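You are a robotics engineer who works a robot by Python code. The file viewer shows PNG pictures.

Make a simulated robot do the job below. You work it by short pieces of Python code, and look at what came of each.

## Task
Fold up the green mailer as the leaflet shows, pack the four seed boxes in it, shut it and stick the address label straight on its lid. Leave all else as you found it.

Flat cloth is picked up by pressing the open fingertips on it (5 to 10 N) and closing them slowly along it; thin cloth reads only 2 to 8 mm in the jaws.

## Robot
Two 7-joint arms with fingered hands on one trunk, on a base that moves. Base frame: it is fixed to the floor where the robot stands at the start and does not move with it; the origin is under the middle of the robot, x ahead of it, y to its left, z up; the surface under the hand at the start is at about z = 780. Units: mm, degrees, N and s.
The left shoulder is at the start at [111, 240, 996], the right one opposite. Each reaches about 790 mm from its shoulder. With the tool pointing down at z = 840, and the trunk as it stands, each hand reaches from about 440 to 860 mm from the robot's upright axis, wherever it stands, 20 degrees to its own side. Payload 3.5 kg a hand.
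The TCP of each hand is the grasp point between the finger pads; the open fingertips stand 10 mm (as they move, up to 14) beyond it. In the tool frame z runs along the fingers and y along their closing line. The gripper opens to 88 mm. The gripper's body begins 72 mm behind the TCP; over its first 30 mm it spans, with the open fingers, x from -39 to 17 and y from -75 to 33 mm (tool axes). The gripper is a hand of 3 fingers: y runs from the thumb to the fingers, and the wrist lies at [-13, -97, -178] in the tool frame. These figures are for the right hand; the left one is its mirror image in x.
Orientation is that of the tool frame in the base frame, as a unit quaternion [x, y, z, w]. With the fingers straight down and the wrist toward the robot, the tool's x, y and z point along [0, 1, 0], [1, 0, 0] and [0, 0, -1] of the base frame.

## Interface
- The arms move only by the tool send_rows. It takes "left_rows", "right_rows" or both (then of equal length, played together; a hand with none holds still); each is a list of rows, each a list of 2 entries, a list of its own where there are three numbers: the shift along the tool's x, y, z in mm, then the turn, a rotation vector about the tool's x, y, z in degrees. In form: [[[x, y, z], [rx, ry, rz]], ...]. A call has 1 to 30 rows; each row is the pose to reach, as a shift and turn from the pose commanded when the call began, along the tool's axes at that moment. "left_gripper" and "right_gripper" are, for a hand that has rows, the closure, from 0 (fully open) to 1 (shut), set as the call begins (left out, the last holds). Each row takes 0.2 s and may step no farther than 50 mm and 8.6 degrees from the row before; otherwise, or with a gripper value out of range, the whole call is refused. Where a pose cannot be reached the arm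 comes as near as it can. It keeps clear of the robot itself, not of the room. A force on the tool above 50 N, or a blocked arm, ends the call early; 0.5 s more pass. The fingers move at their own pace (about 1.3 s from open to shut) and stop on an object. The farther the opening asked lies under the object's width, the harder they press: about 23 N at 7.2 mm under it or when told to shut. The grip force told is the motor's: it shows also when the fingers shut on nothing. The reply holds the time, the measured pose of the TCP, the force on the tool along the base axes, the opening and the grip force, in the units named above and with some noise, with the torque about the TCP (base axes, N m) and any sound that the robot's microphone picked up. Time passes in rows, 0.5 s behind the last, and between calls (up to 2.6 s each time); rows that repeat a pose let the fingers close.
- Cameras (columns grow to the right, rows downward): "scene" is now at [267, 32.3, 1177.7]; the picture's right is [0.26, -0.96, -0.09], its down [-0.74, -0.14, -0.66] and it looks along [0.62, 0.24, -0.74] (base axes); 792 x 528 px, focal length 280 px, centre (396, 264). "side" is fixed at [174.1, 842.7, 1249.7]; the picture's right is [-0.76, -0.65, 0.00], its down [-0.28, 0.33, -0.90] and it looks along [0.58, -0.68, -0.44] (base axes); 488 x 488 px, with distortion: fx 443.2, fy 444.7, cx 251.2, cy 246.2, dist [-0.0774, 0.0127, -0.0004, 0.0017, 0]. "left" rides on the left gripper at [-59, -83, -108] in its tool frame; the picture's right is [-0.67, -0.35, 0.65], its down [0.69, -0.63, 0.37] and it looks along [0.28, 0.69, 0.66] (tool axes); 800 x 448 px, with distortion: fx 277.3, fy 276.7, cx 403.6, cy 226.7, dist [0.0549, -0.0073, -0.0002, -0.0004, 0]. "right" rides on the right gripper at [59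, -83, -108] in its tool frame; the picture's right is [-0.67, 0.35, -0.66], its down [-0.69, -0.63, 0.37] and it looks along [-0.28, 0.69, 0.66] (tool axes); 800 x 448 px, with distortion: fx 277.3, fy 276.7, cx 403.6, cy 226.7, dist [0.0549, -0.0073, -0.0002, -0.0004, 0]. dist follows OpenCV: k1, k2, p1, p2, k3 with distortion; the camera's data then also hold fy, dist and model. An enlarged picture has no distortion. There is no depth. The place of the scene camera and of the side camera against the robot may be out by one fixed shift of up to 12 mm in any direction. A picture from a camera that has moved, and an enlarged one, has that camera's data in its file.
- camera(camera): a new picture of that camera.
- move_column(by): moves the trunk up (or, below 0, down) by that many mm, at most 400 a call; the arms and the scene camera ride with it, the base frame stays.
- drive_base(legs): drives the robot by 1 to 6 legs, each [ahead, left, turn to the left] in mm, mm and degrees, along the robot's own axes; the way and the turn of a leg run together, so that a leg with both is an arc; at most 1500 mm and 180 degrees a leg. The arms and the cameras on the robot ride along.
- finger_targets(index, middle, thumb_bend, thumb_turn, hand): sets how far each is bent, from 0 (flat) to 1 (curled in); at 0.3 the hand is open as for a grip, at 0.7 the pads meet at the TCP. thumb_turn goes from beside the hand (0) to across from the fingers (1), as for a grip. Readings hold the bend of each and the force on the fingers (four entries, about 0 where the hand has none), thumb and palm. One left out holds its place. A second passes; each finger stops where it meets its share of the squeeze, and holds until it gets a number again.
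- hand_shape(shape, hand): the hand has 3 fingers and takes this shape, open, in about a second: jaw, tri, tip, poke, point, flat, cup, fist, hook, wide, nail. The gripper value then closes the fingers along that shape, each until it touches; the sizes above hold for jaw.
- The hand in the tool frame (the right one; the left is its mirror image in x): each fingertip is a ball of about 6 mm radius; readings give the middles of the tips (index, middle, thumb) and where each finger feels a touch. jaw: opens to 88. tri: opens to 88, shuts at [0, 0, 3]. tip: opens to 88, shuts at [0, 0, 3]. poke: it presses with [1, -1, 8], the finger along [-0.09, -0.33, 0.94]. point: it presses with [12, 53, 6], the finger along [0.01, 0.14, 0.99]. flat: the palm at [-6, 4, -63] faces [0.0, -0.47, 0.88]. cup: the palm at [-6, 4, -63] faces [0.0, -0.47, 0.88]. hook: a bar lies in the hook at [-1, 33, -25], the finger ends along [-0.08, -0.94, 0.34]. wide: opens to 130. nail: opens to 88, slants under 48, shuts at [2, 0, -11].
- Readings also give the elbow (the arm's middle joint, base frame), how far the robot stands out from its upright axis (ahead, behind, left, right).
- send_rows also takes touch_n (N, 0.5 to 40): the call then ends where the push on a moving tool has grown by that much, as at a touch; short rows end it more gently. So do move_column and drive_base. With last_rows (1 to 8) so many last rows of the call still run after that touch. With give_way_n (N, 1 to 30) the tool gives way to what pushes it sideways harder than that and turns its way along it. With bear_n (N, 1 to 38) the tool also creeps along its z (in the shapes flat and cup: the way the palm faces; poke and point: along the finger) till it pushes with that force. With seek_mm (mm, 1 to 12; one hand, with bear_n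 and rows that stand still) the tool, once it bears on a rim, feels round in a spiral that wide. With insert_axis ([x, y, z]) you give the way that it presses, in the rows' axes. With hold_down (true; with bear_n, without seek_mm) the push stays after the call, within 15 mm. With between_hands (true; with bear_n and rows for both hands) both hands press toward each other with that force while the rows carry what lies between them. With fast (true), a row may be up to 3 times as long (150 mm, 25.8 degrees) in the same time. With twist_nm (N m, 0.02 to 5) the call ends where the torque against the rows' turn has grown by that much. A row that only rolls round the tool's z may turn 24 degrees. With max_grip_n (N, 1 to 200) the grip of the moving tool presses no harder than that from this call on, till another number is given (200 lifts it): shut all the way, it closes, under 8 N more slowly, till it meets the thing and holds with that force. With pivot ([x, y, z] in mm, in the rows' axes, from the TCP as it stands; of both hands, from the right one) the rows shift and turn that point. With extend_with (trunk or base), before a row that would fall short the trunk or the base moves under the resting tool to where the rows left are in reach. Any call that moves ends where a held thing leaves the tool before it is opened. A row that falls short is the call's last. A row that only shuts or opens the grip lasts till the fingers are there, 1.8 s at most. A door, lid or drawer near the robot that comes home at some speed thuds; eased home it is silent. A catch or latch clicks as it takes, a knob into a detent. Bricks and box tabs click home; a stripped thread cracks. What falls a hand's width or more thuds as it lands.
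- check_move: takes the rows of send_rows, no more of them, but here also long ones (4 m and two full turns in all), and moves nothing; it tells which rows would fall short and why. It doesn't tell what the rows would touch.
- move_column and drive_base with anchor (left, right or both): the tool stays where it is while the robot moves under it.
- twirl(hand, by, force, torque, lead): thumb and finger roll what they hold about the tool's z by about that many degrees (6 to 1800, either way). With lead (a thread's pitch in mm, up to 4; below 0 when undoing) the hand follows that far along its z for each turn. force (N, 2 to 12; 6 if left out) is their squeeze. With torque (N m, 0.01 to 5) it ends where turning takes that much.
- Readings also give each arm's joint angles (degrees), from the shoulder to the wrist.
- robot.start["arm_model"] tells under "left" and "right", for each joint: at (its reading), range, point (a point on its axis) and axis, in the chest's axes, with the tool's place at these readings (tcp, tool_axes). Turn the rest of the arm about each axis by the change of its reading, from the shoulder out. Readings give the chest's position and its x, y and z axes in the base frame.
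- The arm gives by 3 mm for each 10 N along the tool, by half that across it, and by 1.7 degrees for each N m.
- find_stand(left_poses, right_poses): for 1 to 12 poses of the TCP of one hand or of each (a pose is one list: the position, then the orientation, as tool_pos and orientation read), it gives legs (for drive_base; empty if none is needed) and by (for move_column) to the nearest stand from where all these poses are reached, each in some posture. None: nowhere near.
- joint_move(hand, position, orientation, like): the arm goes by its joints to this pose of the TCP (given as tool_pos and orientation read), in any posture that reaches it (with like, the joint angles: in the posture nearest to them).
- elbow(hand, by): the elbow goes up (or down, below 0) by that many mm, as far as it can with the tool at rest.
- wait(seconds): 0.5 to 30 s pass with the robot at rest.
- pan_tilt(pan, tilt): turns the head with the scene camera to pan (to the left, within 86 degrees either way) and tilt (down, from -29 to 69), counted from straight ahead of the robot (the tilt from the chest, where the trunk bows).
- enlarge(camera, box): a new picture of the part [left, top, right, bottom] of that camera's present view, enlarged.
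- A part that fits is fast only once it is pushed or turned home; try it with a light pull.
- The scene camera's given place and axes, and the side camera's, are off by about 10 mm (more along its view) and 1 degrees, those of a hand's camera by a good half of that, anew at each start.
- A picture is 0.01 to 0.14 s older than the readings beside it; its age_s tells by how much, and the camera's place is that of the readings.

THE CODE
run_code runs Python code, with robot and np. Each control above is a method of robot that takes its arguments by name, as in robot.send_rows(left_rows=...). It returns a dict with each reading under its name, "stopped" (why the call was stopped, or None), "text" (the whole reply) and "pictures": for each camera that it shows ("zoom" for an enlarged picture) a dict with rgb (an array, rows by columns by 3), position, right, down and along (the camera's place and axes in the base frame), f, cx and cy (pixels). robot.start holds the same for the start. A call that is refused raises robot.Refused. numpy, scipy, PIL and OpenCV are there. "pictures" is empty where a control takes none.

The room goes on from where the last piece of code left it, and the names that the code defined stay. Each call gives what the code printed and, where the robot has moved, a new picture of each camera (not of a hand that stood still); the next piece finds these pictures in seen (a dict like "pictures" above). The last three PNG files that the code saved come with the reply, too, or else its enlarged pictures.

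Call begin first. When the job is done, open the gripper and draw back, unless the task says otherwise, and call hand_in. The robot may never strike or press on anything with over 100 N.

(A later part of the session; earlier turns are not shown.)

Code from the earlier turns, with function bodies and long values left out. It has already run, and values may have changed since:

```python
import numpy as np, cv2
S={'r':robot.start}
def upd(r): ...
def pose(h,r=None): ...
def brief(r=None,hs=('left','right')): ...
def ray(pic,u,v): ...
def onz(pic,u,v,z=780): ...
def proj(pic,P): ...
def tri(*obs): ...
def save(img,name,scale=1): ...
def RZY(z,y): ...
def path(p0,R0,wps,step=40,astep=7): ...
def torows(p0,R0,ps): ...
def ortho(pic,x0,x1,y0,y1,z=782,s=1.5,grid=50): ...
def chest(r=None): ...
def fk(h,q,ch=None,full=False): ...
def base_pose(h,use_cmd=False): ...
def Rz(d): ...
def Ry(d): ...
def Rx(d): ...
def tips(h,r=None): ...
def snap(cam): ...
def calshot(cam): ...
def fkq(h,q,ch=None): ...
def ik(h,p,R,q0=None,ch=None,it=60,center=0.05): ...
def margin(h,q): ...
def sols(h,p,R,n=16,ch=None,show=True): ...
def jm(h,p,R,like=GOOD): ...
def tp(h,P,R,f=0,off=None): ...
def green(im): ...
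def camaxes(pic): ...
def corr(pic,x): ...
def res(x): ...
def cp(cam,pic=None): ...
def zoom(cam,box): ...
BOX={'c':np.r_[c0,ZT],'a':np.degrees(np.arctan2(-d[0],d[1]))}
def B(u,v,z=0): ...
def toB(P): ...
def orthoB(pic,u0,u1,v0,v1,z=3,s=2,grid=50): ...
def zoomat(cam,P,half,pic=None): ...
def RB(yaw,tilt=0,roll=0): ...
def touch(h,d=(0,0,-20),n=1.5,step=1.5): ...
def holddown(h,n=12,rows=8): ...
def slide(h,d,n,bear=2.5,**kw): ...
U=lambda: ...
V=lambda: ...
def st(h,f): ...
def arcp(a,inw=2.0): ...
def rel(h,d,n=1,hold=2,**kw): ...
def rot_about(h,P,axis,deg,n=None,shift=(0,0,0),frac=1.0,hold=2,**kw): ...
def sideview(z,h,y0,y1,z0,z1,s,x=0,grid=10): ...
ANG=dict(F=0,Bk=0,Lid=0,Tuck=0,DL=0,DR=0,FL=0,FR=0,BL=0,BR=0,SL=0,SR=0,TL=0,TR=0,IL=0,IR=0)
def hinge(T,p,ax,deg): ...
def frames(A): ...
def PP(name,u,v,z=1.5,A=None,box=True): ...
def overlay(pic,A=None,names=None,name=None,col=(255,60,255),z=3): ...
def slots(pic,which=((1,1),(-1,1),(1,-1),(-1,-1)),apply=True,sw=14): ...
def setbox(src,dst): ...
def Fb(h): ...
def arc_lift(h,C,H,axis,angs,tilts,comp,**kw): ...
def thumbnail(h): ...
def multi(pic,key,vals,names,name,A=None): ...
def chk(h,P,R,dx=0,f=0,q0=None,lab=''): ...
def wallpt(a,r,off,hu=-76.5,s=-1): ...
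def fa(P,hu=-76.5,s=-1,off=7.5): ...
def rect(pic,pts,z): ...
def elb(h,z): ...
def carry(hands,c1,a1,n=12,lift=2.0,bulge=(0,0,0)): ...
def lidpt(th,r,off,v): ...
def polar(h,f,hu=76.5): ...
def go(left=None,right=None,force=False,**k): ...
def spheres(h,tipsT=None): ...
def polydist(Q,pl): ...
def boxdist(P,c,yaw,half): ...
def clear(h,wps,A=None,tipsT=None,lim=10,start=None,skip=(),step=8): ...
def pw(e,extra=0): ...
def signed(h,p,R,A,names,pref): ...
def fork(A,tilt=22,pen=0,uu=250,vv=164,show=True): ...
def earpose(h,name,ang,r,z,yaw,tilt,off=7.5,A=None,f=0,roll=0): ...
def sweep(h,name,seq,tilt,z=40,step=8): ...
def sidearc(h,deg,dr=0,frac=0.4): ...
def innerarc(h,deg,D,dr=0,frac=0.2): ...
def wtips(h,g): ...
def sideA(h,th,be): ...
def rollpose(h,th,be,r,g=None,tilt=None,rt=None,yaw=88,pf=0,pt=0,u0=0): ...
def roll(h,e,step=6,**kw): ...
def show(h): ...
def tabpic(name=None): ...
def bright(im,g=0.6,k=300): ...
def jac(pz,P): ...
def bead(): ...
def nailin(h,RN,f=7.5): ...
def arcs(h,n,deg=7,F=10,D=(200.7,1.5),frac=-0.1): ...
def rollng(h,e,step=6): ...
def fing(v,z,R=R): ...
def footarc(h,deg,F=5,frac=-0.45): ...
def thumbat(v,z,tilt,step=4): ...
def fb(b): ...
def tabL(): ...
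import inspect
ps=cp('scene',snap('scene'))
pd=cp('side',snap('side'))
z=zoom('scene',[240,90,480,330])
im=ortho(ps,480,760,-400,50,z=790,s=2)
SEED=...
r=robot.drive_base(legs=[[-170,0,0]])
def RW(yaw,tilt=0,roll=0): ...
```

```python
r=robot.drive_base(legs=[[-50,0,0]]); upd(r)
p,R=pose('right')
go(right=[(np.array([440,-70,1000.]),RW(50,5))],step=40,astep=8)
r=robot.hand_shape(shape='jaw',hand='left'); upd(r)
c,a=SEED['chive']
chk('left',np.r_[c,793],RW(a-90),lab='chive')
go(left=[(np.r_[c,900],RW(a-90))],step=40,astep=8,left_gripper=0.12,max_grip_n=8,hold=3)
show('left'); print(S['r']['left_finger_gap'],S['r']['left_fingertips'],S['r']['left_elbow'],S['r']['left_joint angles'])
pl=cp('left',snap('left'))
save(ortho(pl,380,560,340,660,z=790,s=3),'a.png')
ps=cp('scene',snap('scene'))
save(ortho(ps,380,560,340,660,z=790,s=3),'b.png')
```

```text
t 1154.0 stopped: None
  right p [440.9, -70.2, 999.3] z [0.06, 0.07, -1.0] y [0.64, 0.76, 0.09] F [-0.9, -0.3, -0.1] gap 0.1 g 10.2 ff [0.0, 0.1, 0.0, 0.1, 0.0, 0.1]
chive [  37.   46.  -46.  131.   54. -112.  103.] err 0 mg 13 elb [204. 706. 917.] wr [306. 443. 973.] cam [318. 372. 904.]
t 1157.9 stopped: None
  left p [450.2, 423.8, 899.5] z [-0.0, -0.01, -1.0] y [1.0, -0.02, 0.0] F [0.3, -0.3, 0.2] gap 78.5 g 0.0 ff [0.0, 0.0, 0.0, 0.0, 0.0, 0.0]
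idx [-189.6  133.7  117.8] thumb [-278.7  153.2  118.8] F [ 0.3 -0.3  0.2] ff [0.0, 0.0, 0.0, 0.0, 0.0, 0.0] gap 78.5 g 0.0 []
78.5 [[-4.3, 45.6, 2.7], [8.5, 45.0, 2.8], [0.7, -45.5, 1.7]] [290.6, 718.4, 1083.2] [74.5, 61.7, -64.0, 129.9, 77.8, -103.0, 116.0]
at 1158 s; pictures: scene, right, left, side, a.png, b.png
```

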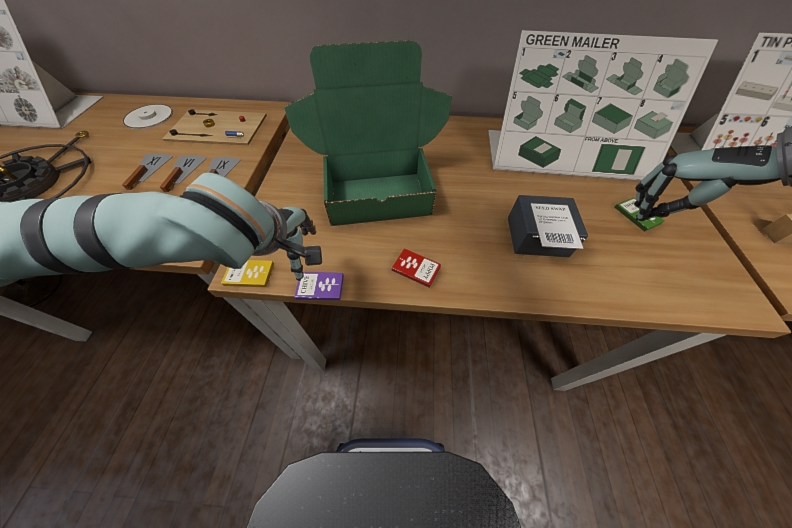

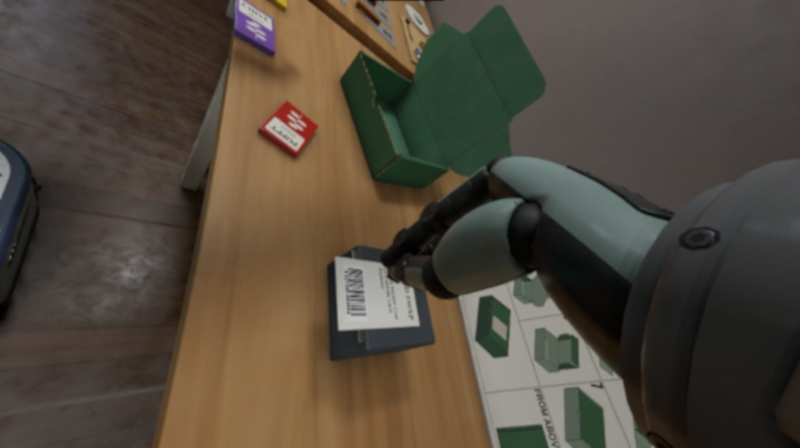

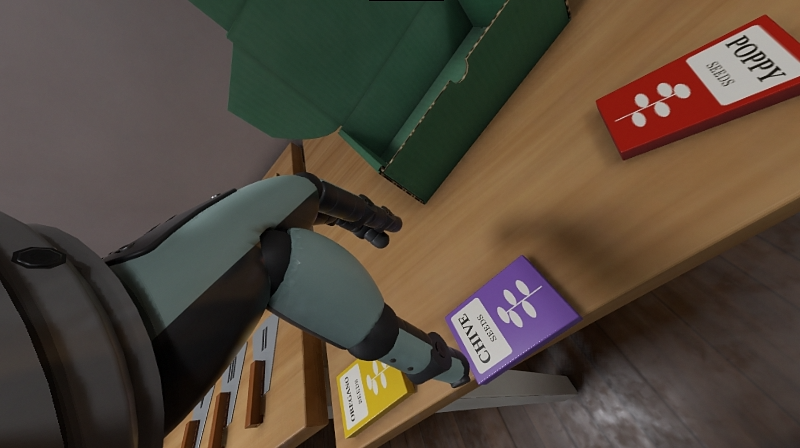

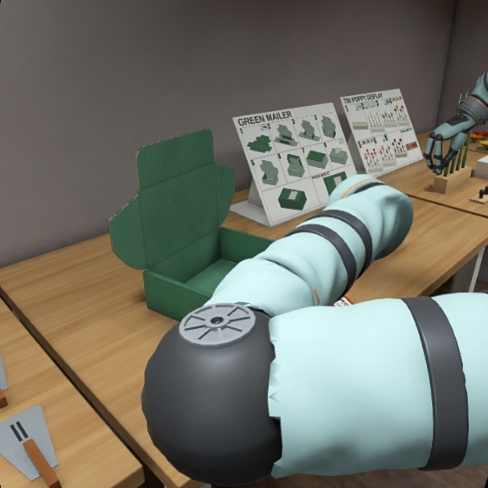

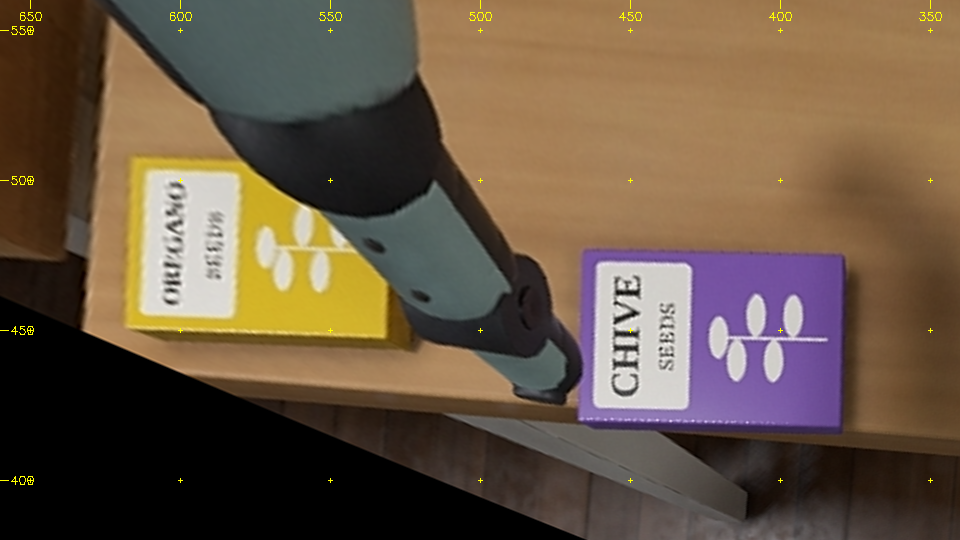

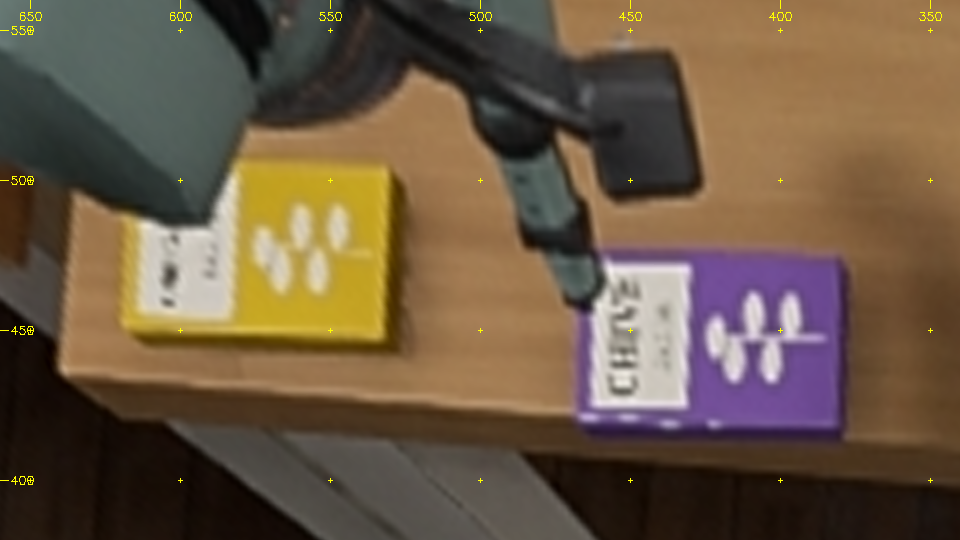

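```python
def pickseed(h,c,R,g=0.6,z=789.3,lift=60):
    go(**{h:[(np.r_[c,815],R,30)]},hold=1,quiet=True)
    r=go(**{h:[(np.r_[c,z],R,4)]},hold=2,touch_n=3)
    print('down',pose(h)[0].round(1),S['r'][h+'_wrist_force'])
    if S['r']['stopped']: return False
    rel(h,(0,0,0),n=1,hold=8,**{h+'_gripper':g,'max_grip_n':8})
    print('gap',S['r'][h+'_finger_gap'],'ff',S['r'][h+'_finger forces'],S['r'][h+'_fingertips'])
    return True
c=np.array([447.7,422.8]); R=RW(-1.2)
ok=pickseed('left',c,R)
```

```text
t 1161.4 stopped: stopped in row 9 (left hand): the force on the tool changed by as much as was asked; the commanded pose now lies on the row's line, as far along as the tool got
  left p [448.1, 422.3, 788.7] z [0.0, 0.01, -1.0] y [1.0, -0.02, -0.0] F [0.0, -0.8, 2.1] gap 78.3 g 0.0 ff [0.1, 2.1, 0.2, 0.0, 0.0, 0.0]
down [448.1 422.3 788.7] [0.0, -0.8, 2.1]
at 1161 s; pictures: scene, left, side
```

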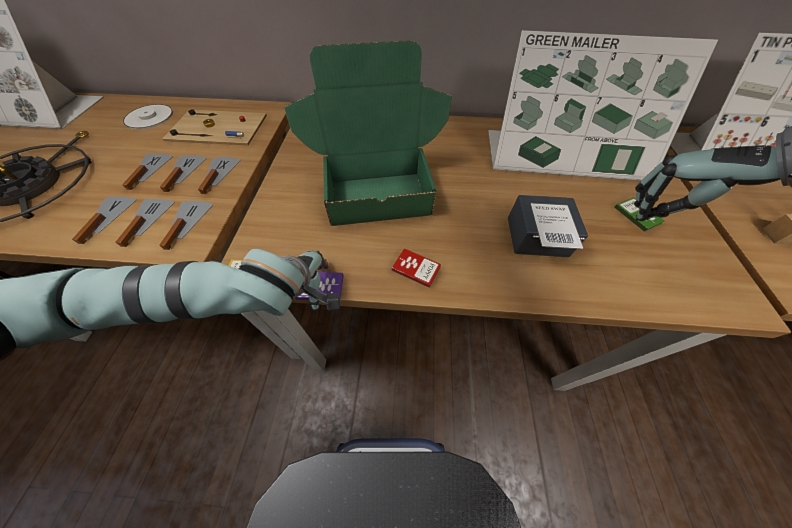

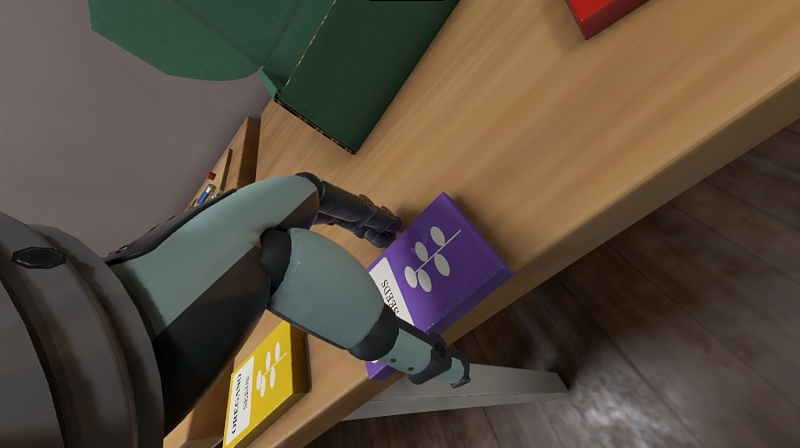

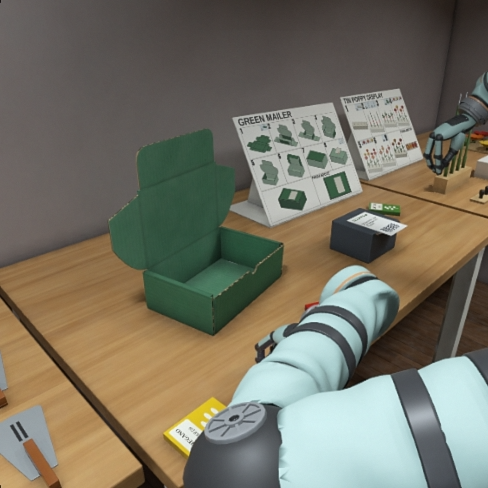

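```python
go(left=[(np.r_[c,789.6],R)],hold=8,left_gripper=0.6,max_grip_n=8)
print(S['r']['left_fingertips'])
go(left=[(np.r_[c+[10,0],830],R,10)],hold=2)
```

```text
t 1163.3 stopped: None
  left p [447.5, 422.5, 790.9] z [0.0, -0.0, -1.0] y [1.0, -0.02, 0.0] F [0.0, -0.4, -0.1] gap 53.4 g 8.0 ff [3.9, 3.7, 0.0, 0.1, 7.4, 0.0]
[[-5.8, 33.4, 4.0], [9.0, 33.5, 2.6], [0.4, -31.7, 3.1]]
t 1164.9 stopped: None
  left p [456.4, 422.6, 829.3] z [-0.0, -0.0, -1.0] y [1.0, -0.02, 0.0] F [1.0, 0.2, -1.0] gap 53.4 g 7.8 ff [3.7, 3.7, 0.0, 0.1, 7.3, 0.0]
at 1165 s; pictures: scene, left, side
```

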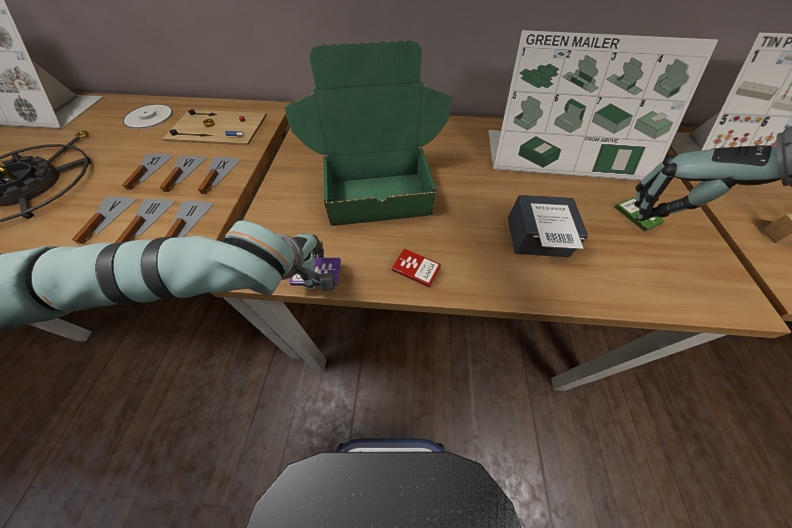

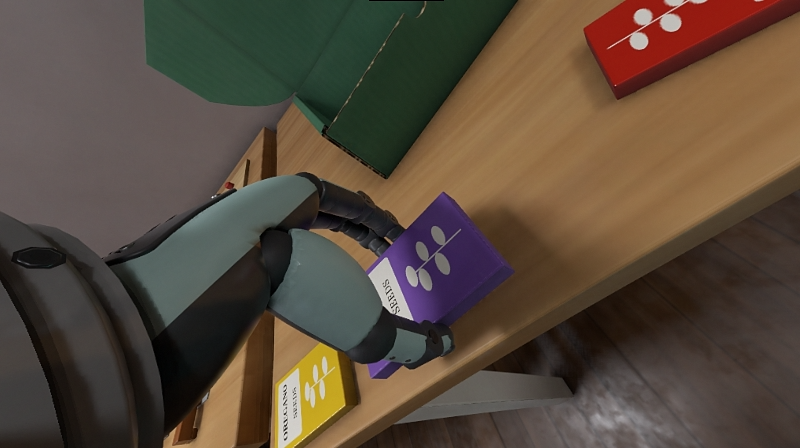

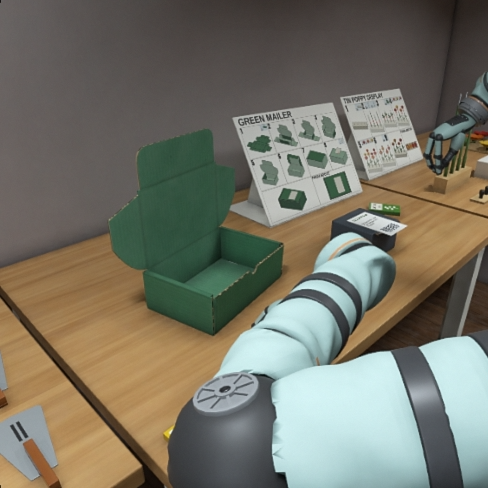

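```python
R0=RB(0)
wps=[(np.r_[c+[20,0],905],R),(B(8,46,126),R0),(B(8,46,13.5),R0)]
print(clear('left',wps))
chk('left',B(8,46,13.5),R0); chk('left',B(8,-46,13.5),R0); chk('left',B(8,-46,126),R0)
chk('left',B(8,46,13.5),R0,dx=70); chk('left',B(8,-46,13.5),R0,dx=70); chk('left',B(8,-46,126),R0,dx=70)
```

```text
clear left {'floor': (-0.1, 'mid3', '56/56'), 'table': (2.9, 'mid3', '56/56')}
{'floor': (-0.1, 'mid3', '56/56'), 'table': (2.9, 'mid3', '56/56')}
 [ 73.  18. -49.  52.  49. -78.  77.] err 0 mg 41 elb [339. 526. 993.] wr [572. 359. 974.] cam [596. 290. 904.]
 [ 90.  -3. -65.  11.  61. -59.  69.] err 7 mg 9 elb [ 327.  391. 1045.] wr [578. 271. 973.] cam [608. 199. 904.]
 [ 94.   7. -51.  33.  60. -83.  77.] err 0 mg 30 elb [ 352.  436. 1080.] wr [ 585.  268. 1087.] cam [ 608.  199. 1017.]
 [ 63.  25. -48.  79.  51. -95.  91.] err 0 mg 48 elb [384. 576. 956.] wr [572. 359. 974.] cam [596. 290. 904.]
 [ 73.  11. -53.  60.  48. -90.  93.] err 0 mg 34 elb [401. 489. 981.] wr [585. 268. 974.] cam [608. 199. 904.]
 [  84.   18.  -54.   68.   67. -104.  100.] err 0 mg 41 elb [ 427.  504. 1046.] wr [ 585.  268. 1087.] cam [ 608.  199. 1017.]
at 1165 s; pictures: none, as the robot has not moved
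```

```python
go(left=[(np.r_[c+[20,0],905],R,25),(B(8,46,126),R0,35),(B(8,46,24),R0,18)],hold=1)
r=go(left=[(B(8,46,11.5),R0,1.5)],hold=0,touch_n=1.5)
show('left'); print(toB(pose('left')[0]))
```

```text
t 1169.4 stopped: None
  left p [706.6, 359.4, 802.9] z [-0.0, 0.0, -1.0] y [0.99, 0.14, -0.0] F [-0.1, 0.2, -0.6] gap 52.7 g 8.2 ff [3.7, 3.3, 0.1, 0.0, 7.0, 0.0]
    left off target [ 3.1  0.6 -0.1] 0.4 deg; joints [84.5, 14.7, -63.2, 31.7, 61.2, -64.4, 69.8]
t 1171.7 stopped: stopped in row 9 (left hand): the force on the tool changed by as much as was asked; the commanded pose now lies on the row's line, as far along as the tool got
  left p [703.5, 361.5, 793.8] z [-0.0, 0.0, -1.0] y [0.99, 0.13, -0.0] F [-0.6, 0.4, -0.7] gap 53.2 g 8.4 ff [3.6, 3.5, 0.0, 0.1, 7.3, 0.1]
    left off target [0.  2.7 3.3] 0.3 deg; joints [83.5, 14.4, -63.3, 31.4, 60.5, -63.0, 69.2]
idx [41.8 42.8 10.7] thumb [-23.   48.8  12.3] F [-0.5  0.5 -0.7] ff [3.6, 3.5, 0.0, 0.1, 7.3, 0.1] gap 53.2 g 8.4 []
[ 8.4 48.7 14.8]
at 1172 s; pictures: scene, left, side
```

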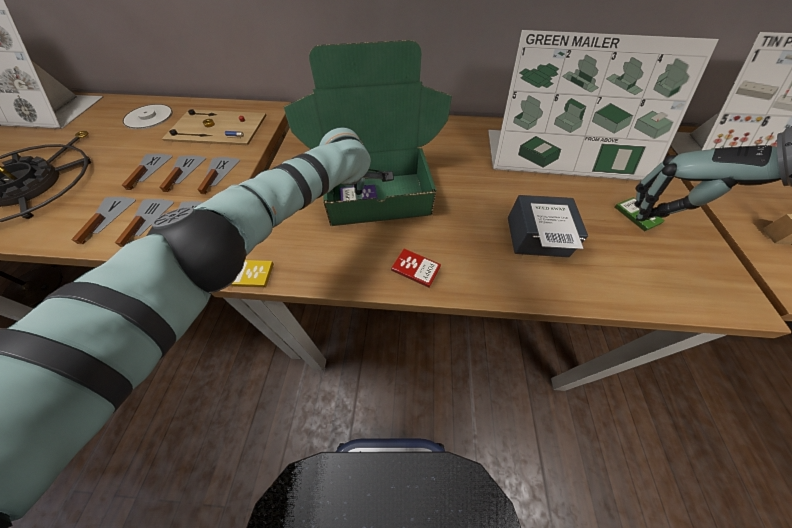

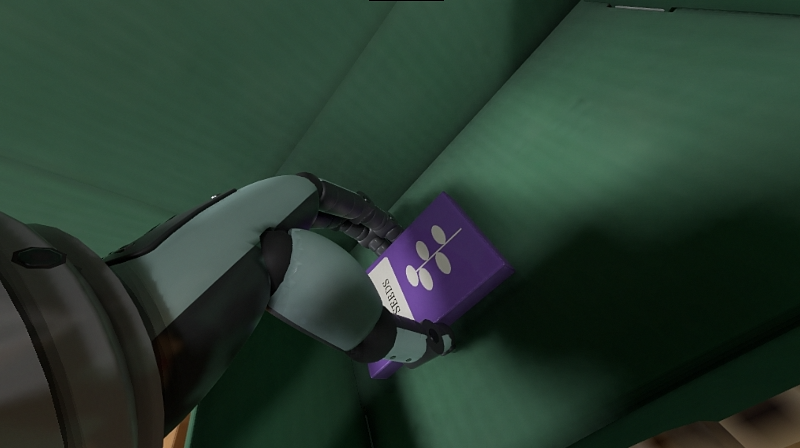

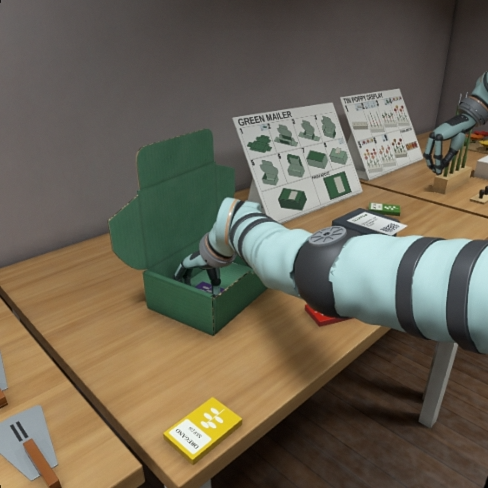

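```python
p,_=pose('left')
go(left=[(p,R0)],hold=5,left_gripper=0.17)
go(left=[(p+[0,0,25],R0,8),(B(8,48,126),R0,25)],hold=0)
c=np.array([477.5,573.8]); R=RW(-2.2)
go(left=[(np.r_[c,905],R,40),(np.r_[c,860],R,30)],hold=2,left_gripper=0.12)
pl=cp('left',snap('left'))
save(ortho(pl,400,560,480,680,z=790,s=3),'a.png')
print(S['r']['left_elbow'],S['r']['left_joint angles'])
```

```text
t 1173.2 stopped: None
  left p [703.0, 361.2, 793.8] z [-0.0, -0.0, -1.0] y [0.99, 0.13, -0.0] F [0.2, 0.6, 0.5] gap 74.9 g 0.2 ff [0.0, 0.3, 0.0, 0.1, 0.0, 0.0]
t 1175.9 stopped: None
  left p [702.9, 359.6, 902.7] z [0.0, 0.0, -1.0] y [0.99, 0.14, 0.0] F [-0.2, -0.1, -0.2] gap 74.0 g 0.0 ff [0.0, 0.0, 0.1, 0.1, 0.1, 0.1]
    left off target [-0.3 -1.2 -2.3] 0.3 deg; joints [88.9, 22.5, -56.7, 46.7, 67.2, -81.9, 75.7]
t 1179.2 stopped: None
  left p [476.6, 574.2, 860.3] z [0.0, -0.0, -1.0] y [1.0, -0.03, 0.0] F [-0.2, -0.1, 1.0] gap 77.5 g 0.2 ff [0.0, 0.1, 0.0, 0.0, 0.1, 0.0]
[182.4, 799.1, 1082.6] [49.4, 80.5, -48.7, 121.8, 67.2, -71.4, 81.1]
at 1179 s; pictures: scene, left, side, a.png
```

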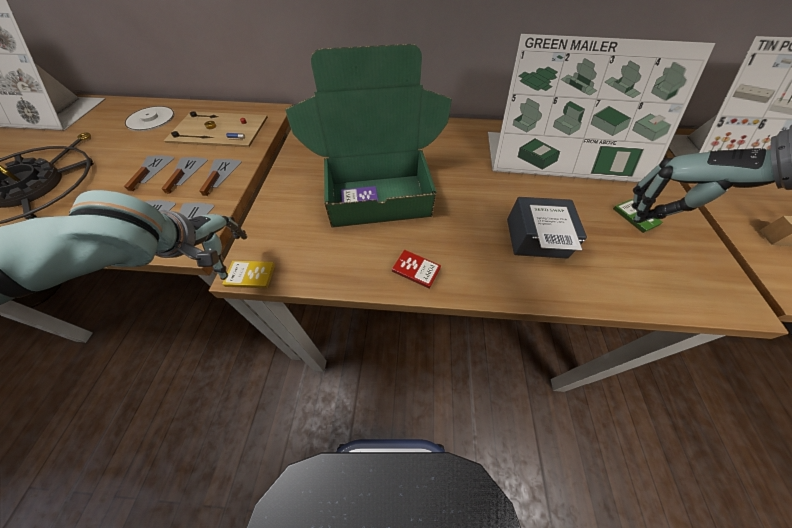

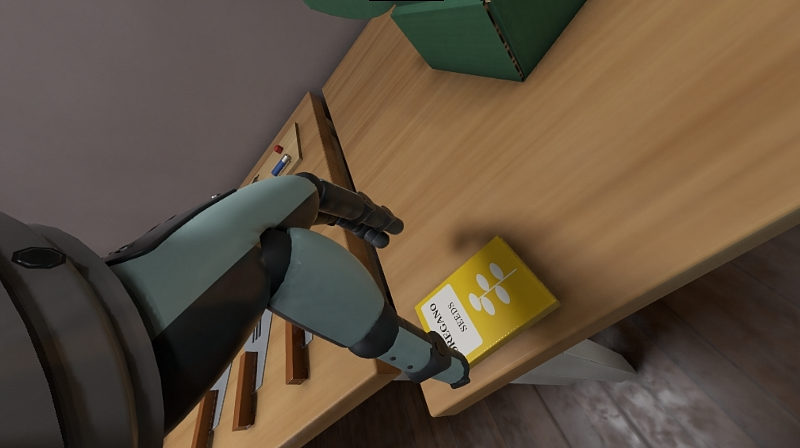

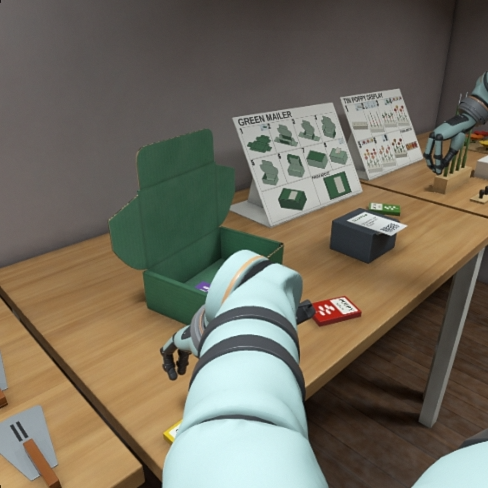

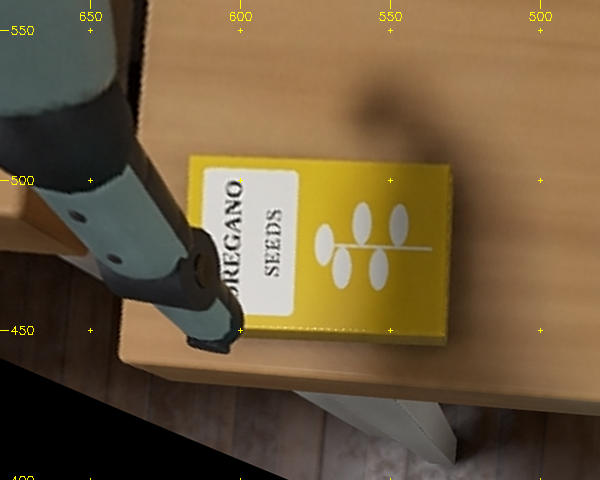

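```python
def pickseed(h,c,R,g=0.6,z=790.3):
    go(**{h:[(np.r_[c,808],R,20)]},hold=1,quiet=True)
    go(**{h:[(np.r_[c,z],R,3)]},hold=2,touch_n=3)
    if S['r']['stopped']:
        z=pose(h)[0][2]+0.8
        if z>792: return False
    go(**{h:[(np.r_[c,z],R)]},hold=8,**{h+'_gripper':g,'max_grip_n':8})
    zz=pose(h)[0][2]-779
    print('gap',S['r'][h+'_finger_gap'],'ff',S['r'][h+'_finger forces'],S['r'][h+'_fingertips'],zz)
    go(**{h:[(np.r_[c,835],R,10)]},hold=1)
    return zz
c=np.array([478.2,574.5])
zz=pickseed('left',c,R); print(zz)
if zz and 50<S['r']['left_finger_gap']<58:
    go(left=[(np.r_[c+[10,-10],905],R,25),(B(8,47,126),R0,35),(B(7,47,38),R0,18)],hold=2)
    go(left=[(B(8,47,zz+3+11-2),R0,1.5)],hold=0,touch_n=1.5)
    show('left'); print(toB(pose('left')[0]))
```

```text
t 1182.2 stopped: None
  left p [477.0, 576.2, 790.6] z [-0.0, -0.0, -1.0] y [1.0, -0.05, -0.0] F [0.1, -0.3, -0.2] gap 77.5 g 0.1 ff [0.0, 0.0, 0.0, 0.1, 0.0, 0.1]
t 1184.1 stopped: None
  left p [478.5, 573.5, 790.2] z [-0.0, 0.01, -1.0] y [1.0, -0.04, -0.0] F [0.3, -0.4, 1.1] gap 54.1 g 8.0 ff [4.2, 3.1, 0.0, 0.0, 6.7, 0.1]
gap 54.1 ff [4.2, 3.1, 0.0, 0.0, 6.7, 0.1] [[-5.4, 32.8, 4.1], [8.6, 33.1, 3.4], [-0.3, -33.5, 2.7]] 11.200000000000045
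t 1185.7 stopped: None
  left p [479.0, 573.4, 834.7] z [0.0, 0.0, -1.0] y [1.0, -0.04, 0.0] F [-0.8, -0.3, -0.5] gap 54.1 g 8.0 ff [3.7, 3.1, 0.1, 0.1, 6.6, 0.0]
11.200000000000045
t 1190.3 stopped: None
  left p [699.2, 360.7, 817.0] z [0.0, -0.0, -1.0] y [0.99, 0.14, 0.0] F [0.7, 0.4, 0.0] gap 55.2 g 8.0 ff [3.7, 2.5, 0.0, 0.0, 6.3, 0.1]
    left off target [-3.1  1.1  0. ] 0.4 deg; joints [83.1, 18.2, -61.4, 39.8, 60.6, -68.7, 73.1]
t 1193.1 stopped: stopped in row 11 (left hand): the force on the tool changed by as much as was asked; the commanded pose now lies on the row's line, as far along as the tool got
  left p [706.4, 358.0, 805.5] z [0.0, 0.01, -1.0] y [0.99, 0.13, 0.0] F [-0.6, 0.7, -0.3] gap 55.2 g 8.2 ff [3.7, 2.7, 0.0, 0.1, 6.5, 0.0]
    left off target [ 3.1 -1.8  3.3] 0.5 deg; joints [84.1, 14.2, -61.5, 31.3, 60.0, -64.4, 68.6]
idx [43.6 39.3 22.4] thumb [-22.7  44.7  23.7] F [-0.5  0.8 -0.3] ff [3.7, 2.7, 0.0, 0.1, 6.5, 0.0] gap 55.2 g 8.2 []
[10.8 44.8 26.5]
at 1193 s; pictures: scene, left, side
```

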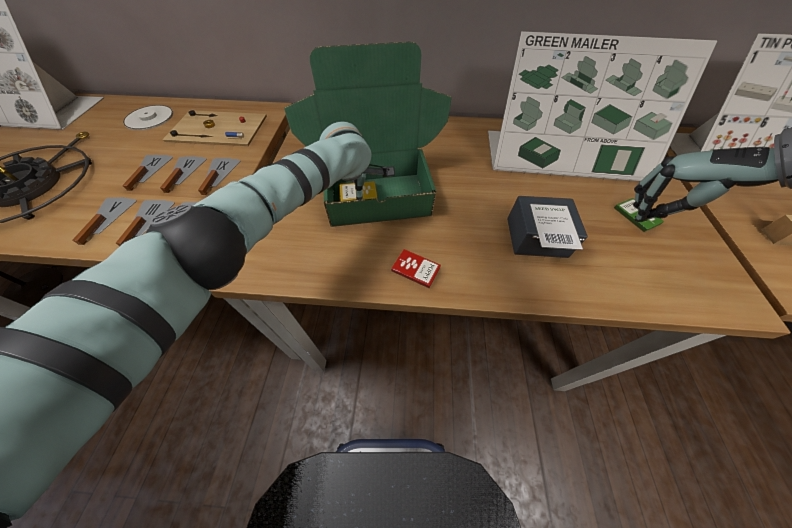

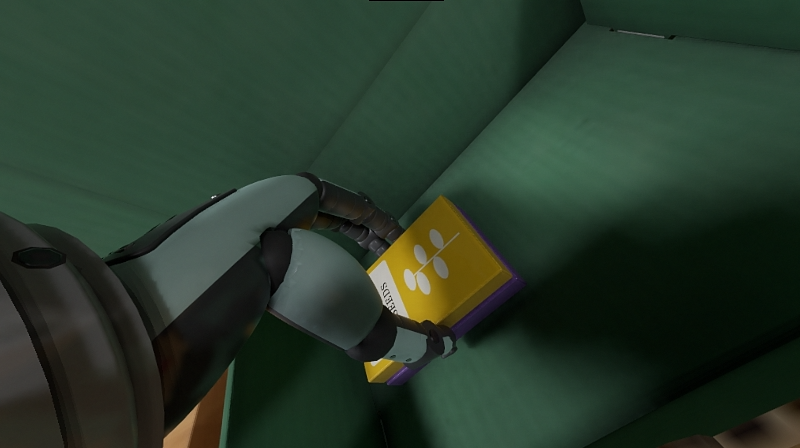

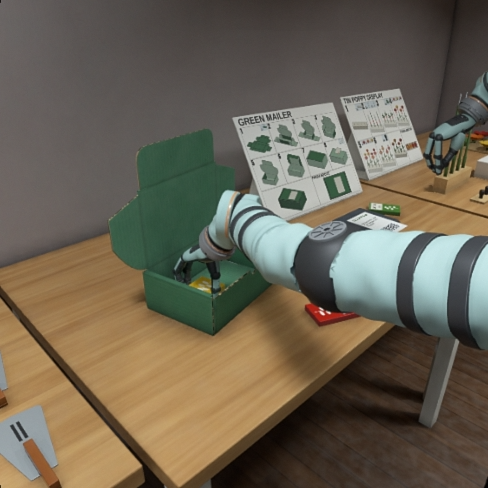

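```python
p,_=pose('left')
go(left=[(p,R0)],hold=5,left_gripper=0.17)
go(left=[(p+[0,0,25],R0,8),(B(5,46,126),R0,25)],hold=0)
c=np.array([491.3,228.1]); R=RW(-28.3)
go(left=[(np.r_[c+[-60,20],905],R,40)],hold=0,left_gripper=0.12)
r=robot.drive_base(legs=[[60,0,0]]); upd(r); print(r['robot x, y, heading'])
go(left=[(np.r_[c,860],R,30)],hold=2)
pl=cp('left',snap('left'))
save(ortho(pl,410,570,130,330,z=791,s=3),'a.png')
print(S['r']['left_elbow'],S['r']['left_joint angles'])
```

```text
t 1194.5 stopped: None
  left p [706.5, 358.1, 805.3] z [0.0, 0.0, -1.0] y [0.99, 0.14, 0.0] F [1.0, 1.2, -0.3] gap 74.7 g 0.1 ff [0.0, 0.1, 0.0, 0.0, 0.1, 0.1]
t 1196.5 stopped: None
  left p [698.3, 360.5, 904.1] z [0.0, -0.01, -1.0] y [0.99, 0.13, -0.0] F [0.8, 0.1, 0.0] gap 75.3 g 0.0 ff [0.0, 0.0, 0.0, 0.1, 0.0, 0.0]
    left off target [-2.2  2.1 -0.9] 0.4 deg; joints [87.4, 23.1, -55.3, 49.0, 66.5, -82.9, 76.1]
t 1199.2 stopped: None
  left p [432.0, 246.8, 905.7] z [-0.0, 0.0, -1.0] y [0.88, -0.47, -0.0] F [-0.5, 0.3, -0.9] gap 79.2 g 0.0 ff [0.0, 0.0, 0.0, 0.1, 0.0, 0.1]
[30.2, 286.2, -0.2]
t 1201.8 stopped: None
  left p [490.7, 228.0, 858.1] z [-0.0, 0.0, -1.0] y [0.88, -0.47, -0.0] F [-0.1, 0.3, 0.6] gap 79.1 g 0.0 ff [0.0, 0.1, 0.0, 0.0, 0.1, 0.0]
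[398.9, 569.4, 1008.1] [74.5, 27.9, -65.9, 110.6, 67.2, -99.0, 95.4]
at 1202 s; pictures: scene, right, left, side, a.png
```

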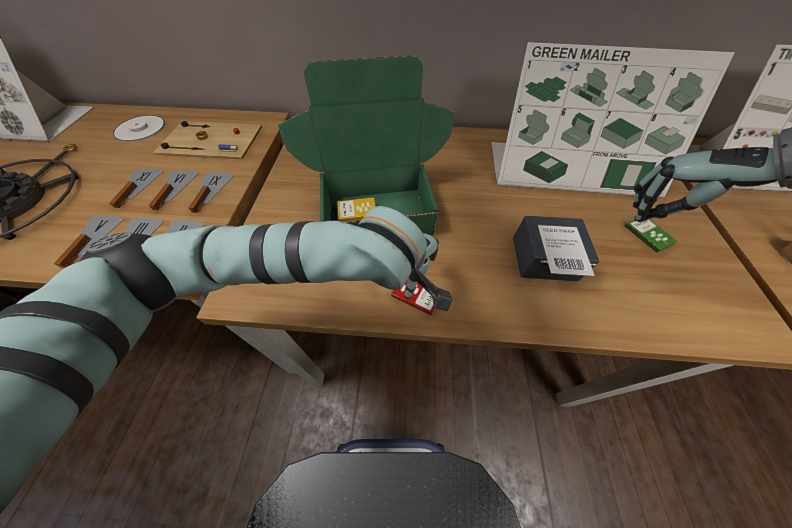

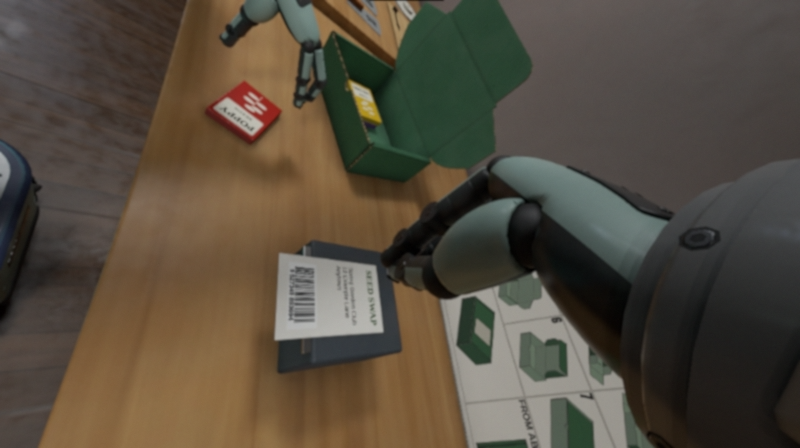

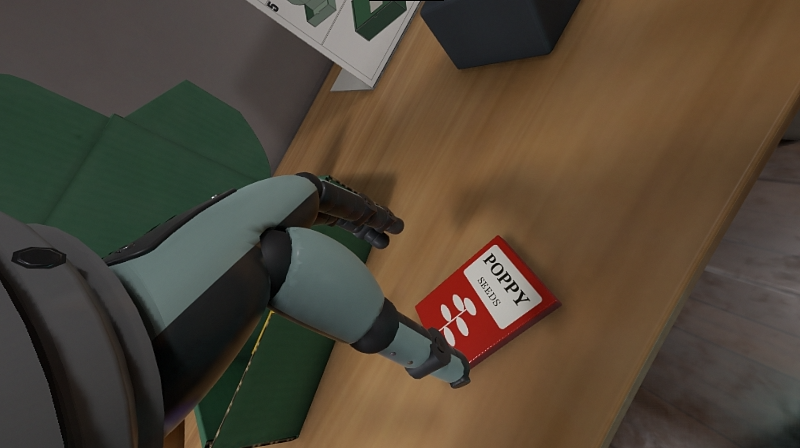

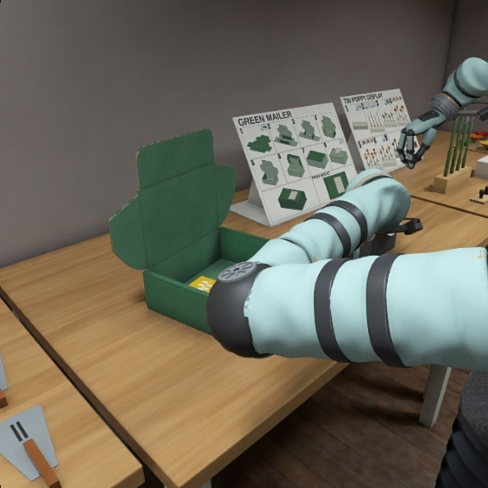

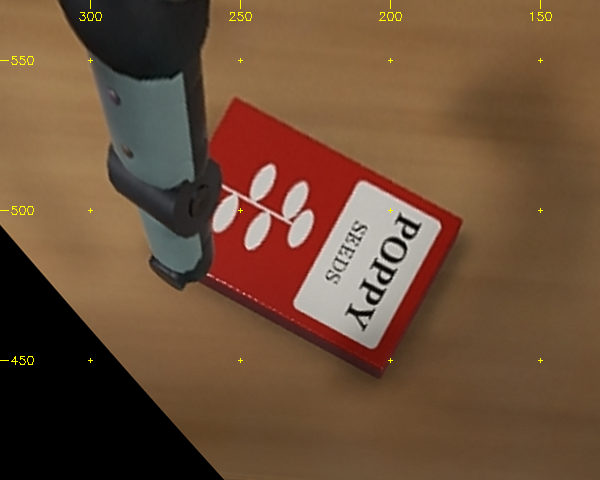

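```python
c=np.array([492.2,227.4])
zz=pickseed('left',c,R); print(zz)
if zz and 50<S['r']['left_finger_gap']<58:
    go(left=[(np.r_[c+[10,10],905],R,25)],hold=0,quiet=True)
    r=robot.drive_base(legs=[[50,0,0]]); upd(r); print(r['robot x, y, heading'])
    wps=[(B(8,-46,126),R0,35),(B(8,-46,26),R0,18)]
    print(clear('left',[w[:2] for w in wps]))
    go(left=wps,hold=2)
    go(left=[(B(8,-46,zz+3-2),R0,1.5)],hold=0,touch_n=1.5)
    show('left'); print(toB(pose('left')[0]))
```

```text
t 1204.7 stopped: None
  left p [493.2, 227.2, 790.3] z [0.0, 0.0, -1.0] y [0.88, -0.47, 0.0] F [-0.2, -1.1, -0.3] gap 79.1 g 0.2 ff [0.0, 0.0, 0.0, 0.0, 0.1, 0.0]
t 1206.6 stopped: None
  left p [491.9, 227.4, 790.5] z [0.0, 0.0, -1.0] y [0.88, -0.47, 0.0] F [0.0, 0.1, 0.8] gap 52.5 g 7.6 ff [3.7, 3.8, 0.0, 0.0, 7.4, 0.0]
gap 52.5 ff [3.7, 3.8, 0.0, 0.0, 7.4, 0.0] [[-5.0, 32.2, 4.1], [9.3, 32.5, 3.7], [0.1, -35.1, 2.1]] 11.5
t 1208.1 stopped: None
  left p [492.0, 228.7, 836.1] z [-0.01, -0.0, -1.0] y [0.88, -0.47, -0.0] F [0.4, -0.5, 0.2] gap 52.4 g 8.3 ff [3.6, 3.7, 0.0, 0.0, 7.4, 0.1]
11.5
[83.3, 288.5, -0.3]
  clear left ok
{}
t 1213.7 stopped: None
  left p [716.9, 267.1, 803.9] z [0.0, 0.0, -1.0] y [0.99, 0.14, 0.0] F [-1.0, -0.1, -0.1] gap 53.6 g 8.1 ff [3.7, 3.9, 0.0, 0.0, 7.6, 0.1]
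t 1216.2 stopped: stopped in row 9 (left hand): the force on the tool changed by as much as was asked; the commanded pose now lies on the row's line, as far along as the tool got
  left p [716.4, 267.1, 793.3] z [0.0, 0.0, -1.0] y [0.99, 0.14, 0.0] F [-0.2, 0.2, 1.1] gap 55.6 g 7.9 ff [3.6, 3.9, 0.0, 0.0, 7.8, 0.1]
idx [ 40.4 -51.6  10.2] thumb [-26.2 -46.9  10.9] F [-0.2  0.2  1.1] ff [3.6, 3.9, 0.0, 0.0, 7.8, 0.1] gap 55.6 g 7.9 []
[  8.2 -46.6  14.3]
at 1216 s; pictures: scene, right, left, side
```

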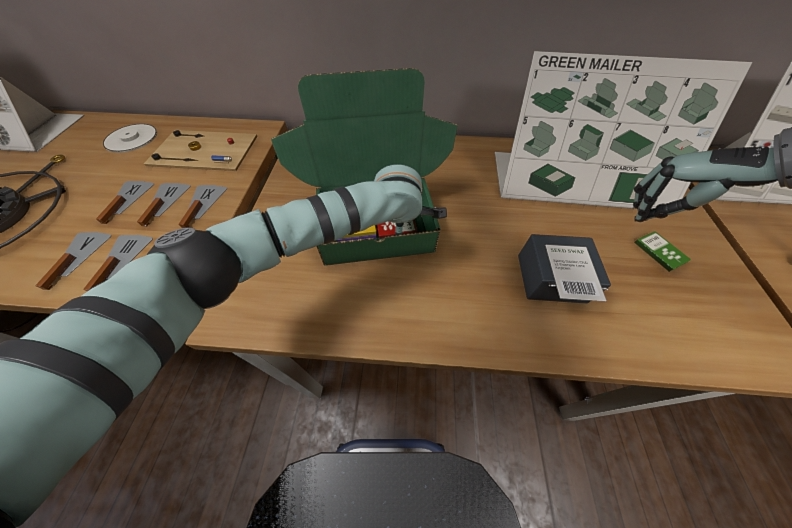

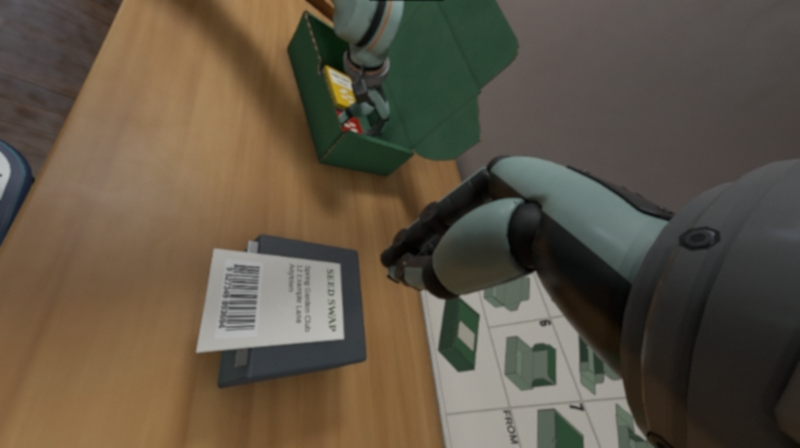

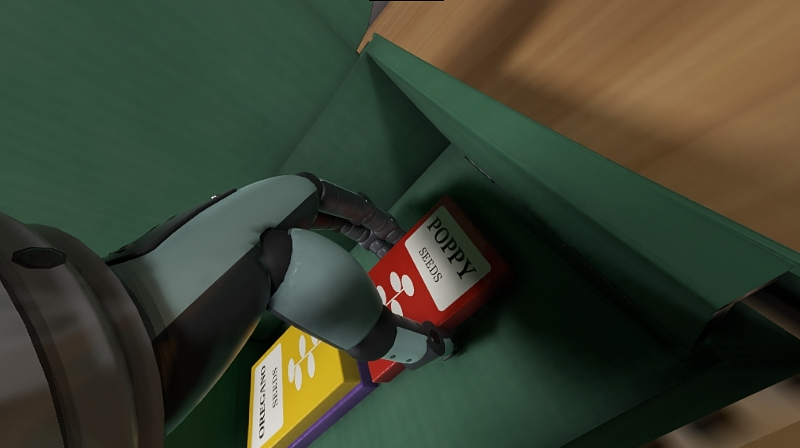

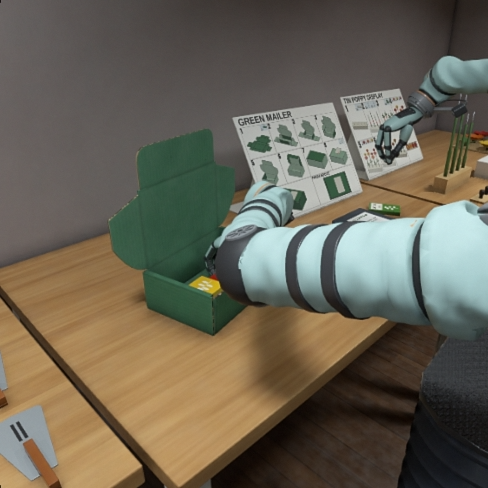

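```python
p,_=pose('left')
go(left=[(p,R0)],hold=5,left_gripper=0.17)
go(left=[(p+[0,0,25],R0,8),(B(0,-46,135),R0,25),(np.array([540,480,980.]),RW(-40),40)],hold=0)
c=np.array([645,-318.])
for dx,dy in [(80,-100),(80,-200),(100,-300),(100,-400)]:
    chk('right',np.r_[c-[dx,dy],791],RW(115),lab=f'right {dx} {dy}')
for dx,dy in [(80,-450),(80,-550),(60,-650)]:
    chk('left',np.r_[c-[dx,dy],791],RW(-65),lab=f'left {dx} {dy}')
```

```text
t 1218.3 stopped: None
  left p [716.5, 267.1, 793.2] z [0.0, 0.0, -1.0] y [0.99, 0.13, 0.0] F [0.7, -0.1, 0.2] gap 74.8 g 0.0 ff [0.0, 0.1, 0.0, 0.0, 0.1, 0.0]
t 1221.9 stopped: None
  left p [540.4, 481.7, 980.4] z [-0.0, -0.0, -1.0] y [0.77, -0.64, 0.0] F [0.0, -0.8, -0.3] gap 76.1 g 0.1 ff [0.0, 0.1, 0.0, 0.0, 0.0, 0.0]
right 80 -100 [  66.   50.   -8.   11.  119. -145.  -88.] err 0 mg 9 elb [ 401. -130. 1043.] wr [ 623. -299.  972.] cam [ 552. -317.  902.]
right 80 -200 [  49.   60.  -33.   59.  146. -124.  -69.] err 0 mg 18 elb [ 339. -177. 1007.] wr [ 623. -199.  972.] cam [ 552. -217.  902.]
right 100 -300 [  46.   60.  -37.   81.  140. -109.  -59.] err 0 mg 24 elb [ 329. -180.  998.] wr [603. -99. 972.] cam [ 532. -117.  902.]
right 100 -400 [  51.   52.  -42.   88.  132. -100.  -50.] err 0 mg 32 elb [ 358. -148.  984.] wr [603.   1. 972.] cam [532. -17. 902.]
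left 80 -450 [ 66.  19. -61.  89.  69. -70.  31.] err 0 mg 42 elb [426. 536. 957.] wr [523. 266. 973.] cam [464. 223. 903.]
left 80 -550 [ 58.  34. -56. 103.  74. -71.  25.] err 0 mg 41 elb [401. 626. 953.] wr [523. 366. 973.] cam [464. 323. 903.]
left 60 -650 [ 52.  48. -50. 104.  85. -66.  10.] err 0 mg 40 elb [370. 696. 972.] wr [543. 466. 973.] cam [484. 423. 903.]
at 1222 s; pictures: scene, left, side
```

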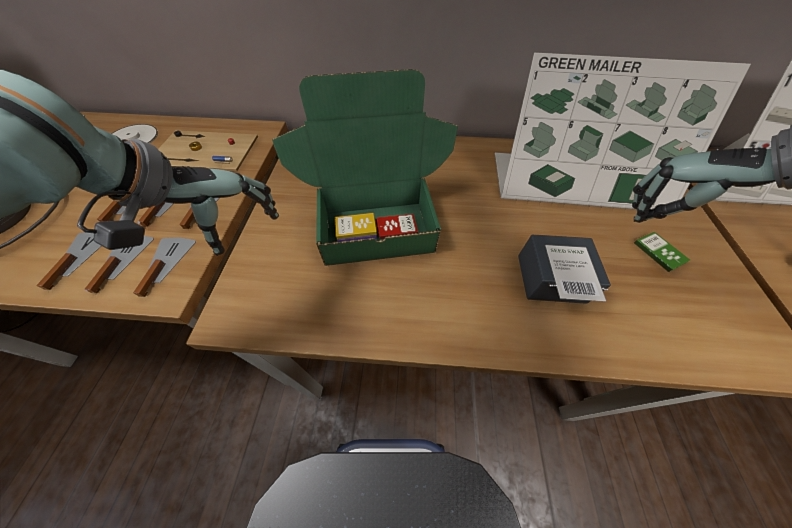

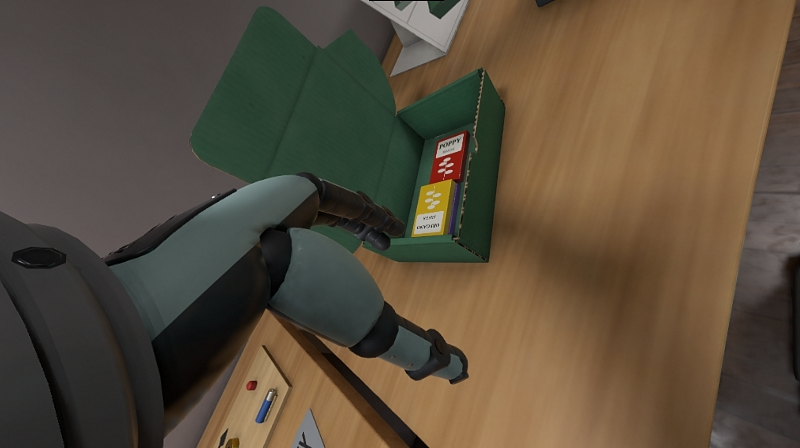

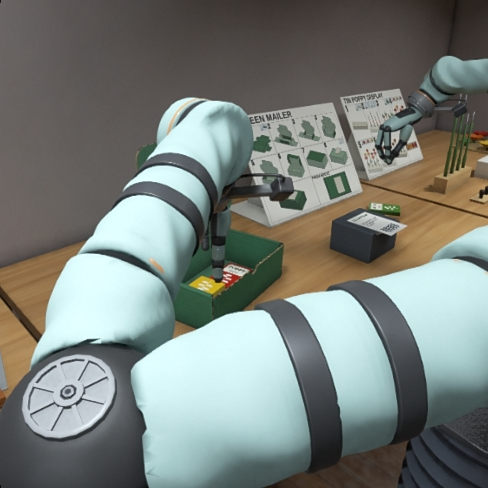

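```python
go(right=[(np.array([480,60,1000.]),RW(60,5))],hold=0)
r=robot.pan_tilt(pan=-55,tilt=35); upd(r)
ps=cp('scene',snap('scene')); save(ps['rgb'],'a.png',2)
print(S['r']['right_elbow'],S['r']['stands out'])
```

```text
t 1223.2 stopped: None
  right p [480.4, 60.3, 1001.1] z [0.04, 0.07, -1.0] y [0.49, 0.87, 0.08] F [0.2, -0.1, 0.1] gap 0.1 g 10.1 ff [0.1, 0.1, 0.1, 0.0, 0.0, 0.1]
[218.2, -238.4, 1193.9] [514.0, 249.0, 569.0, 597.0]
at 1225 s; pictures: scene, right, side, a.png
```

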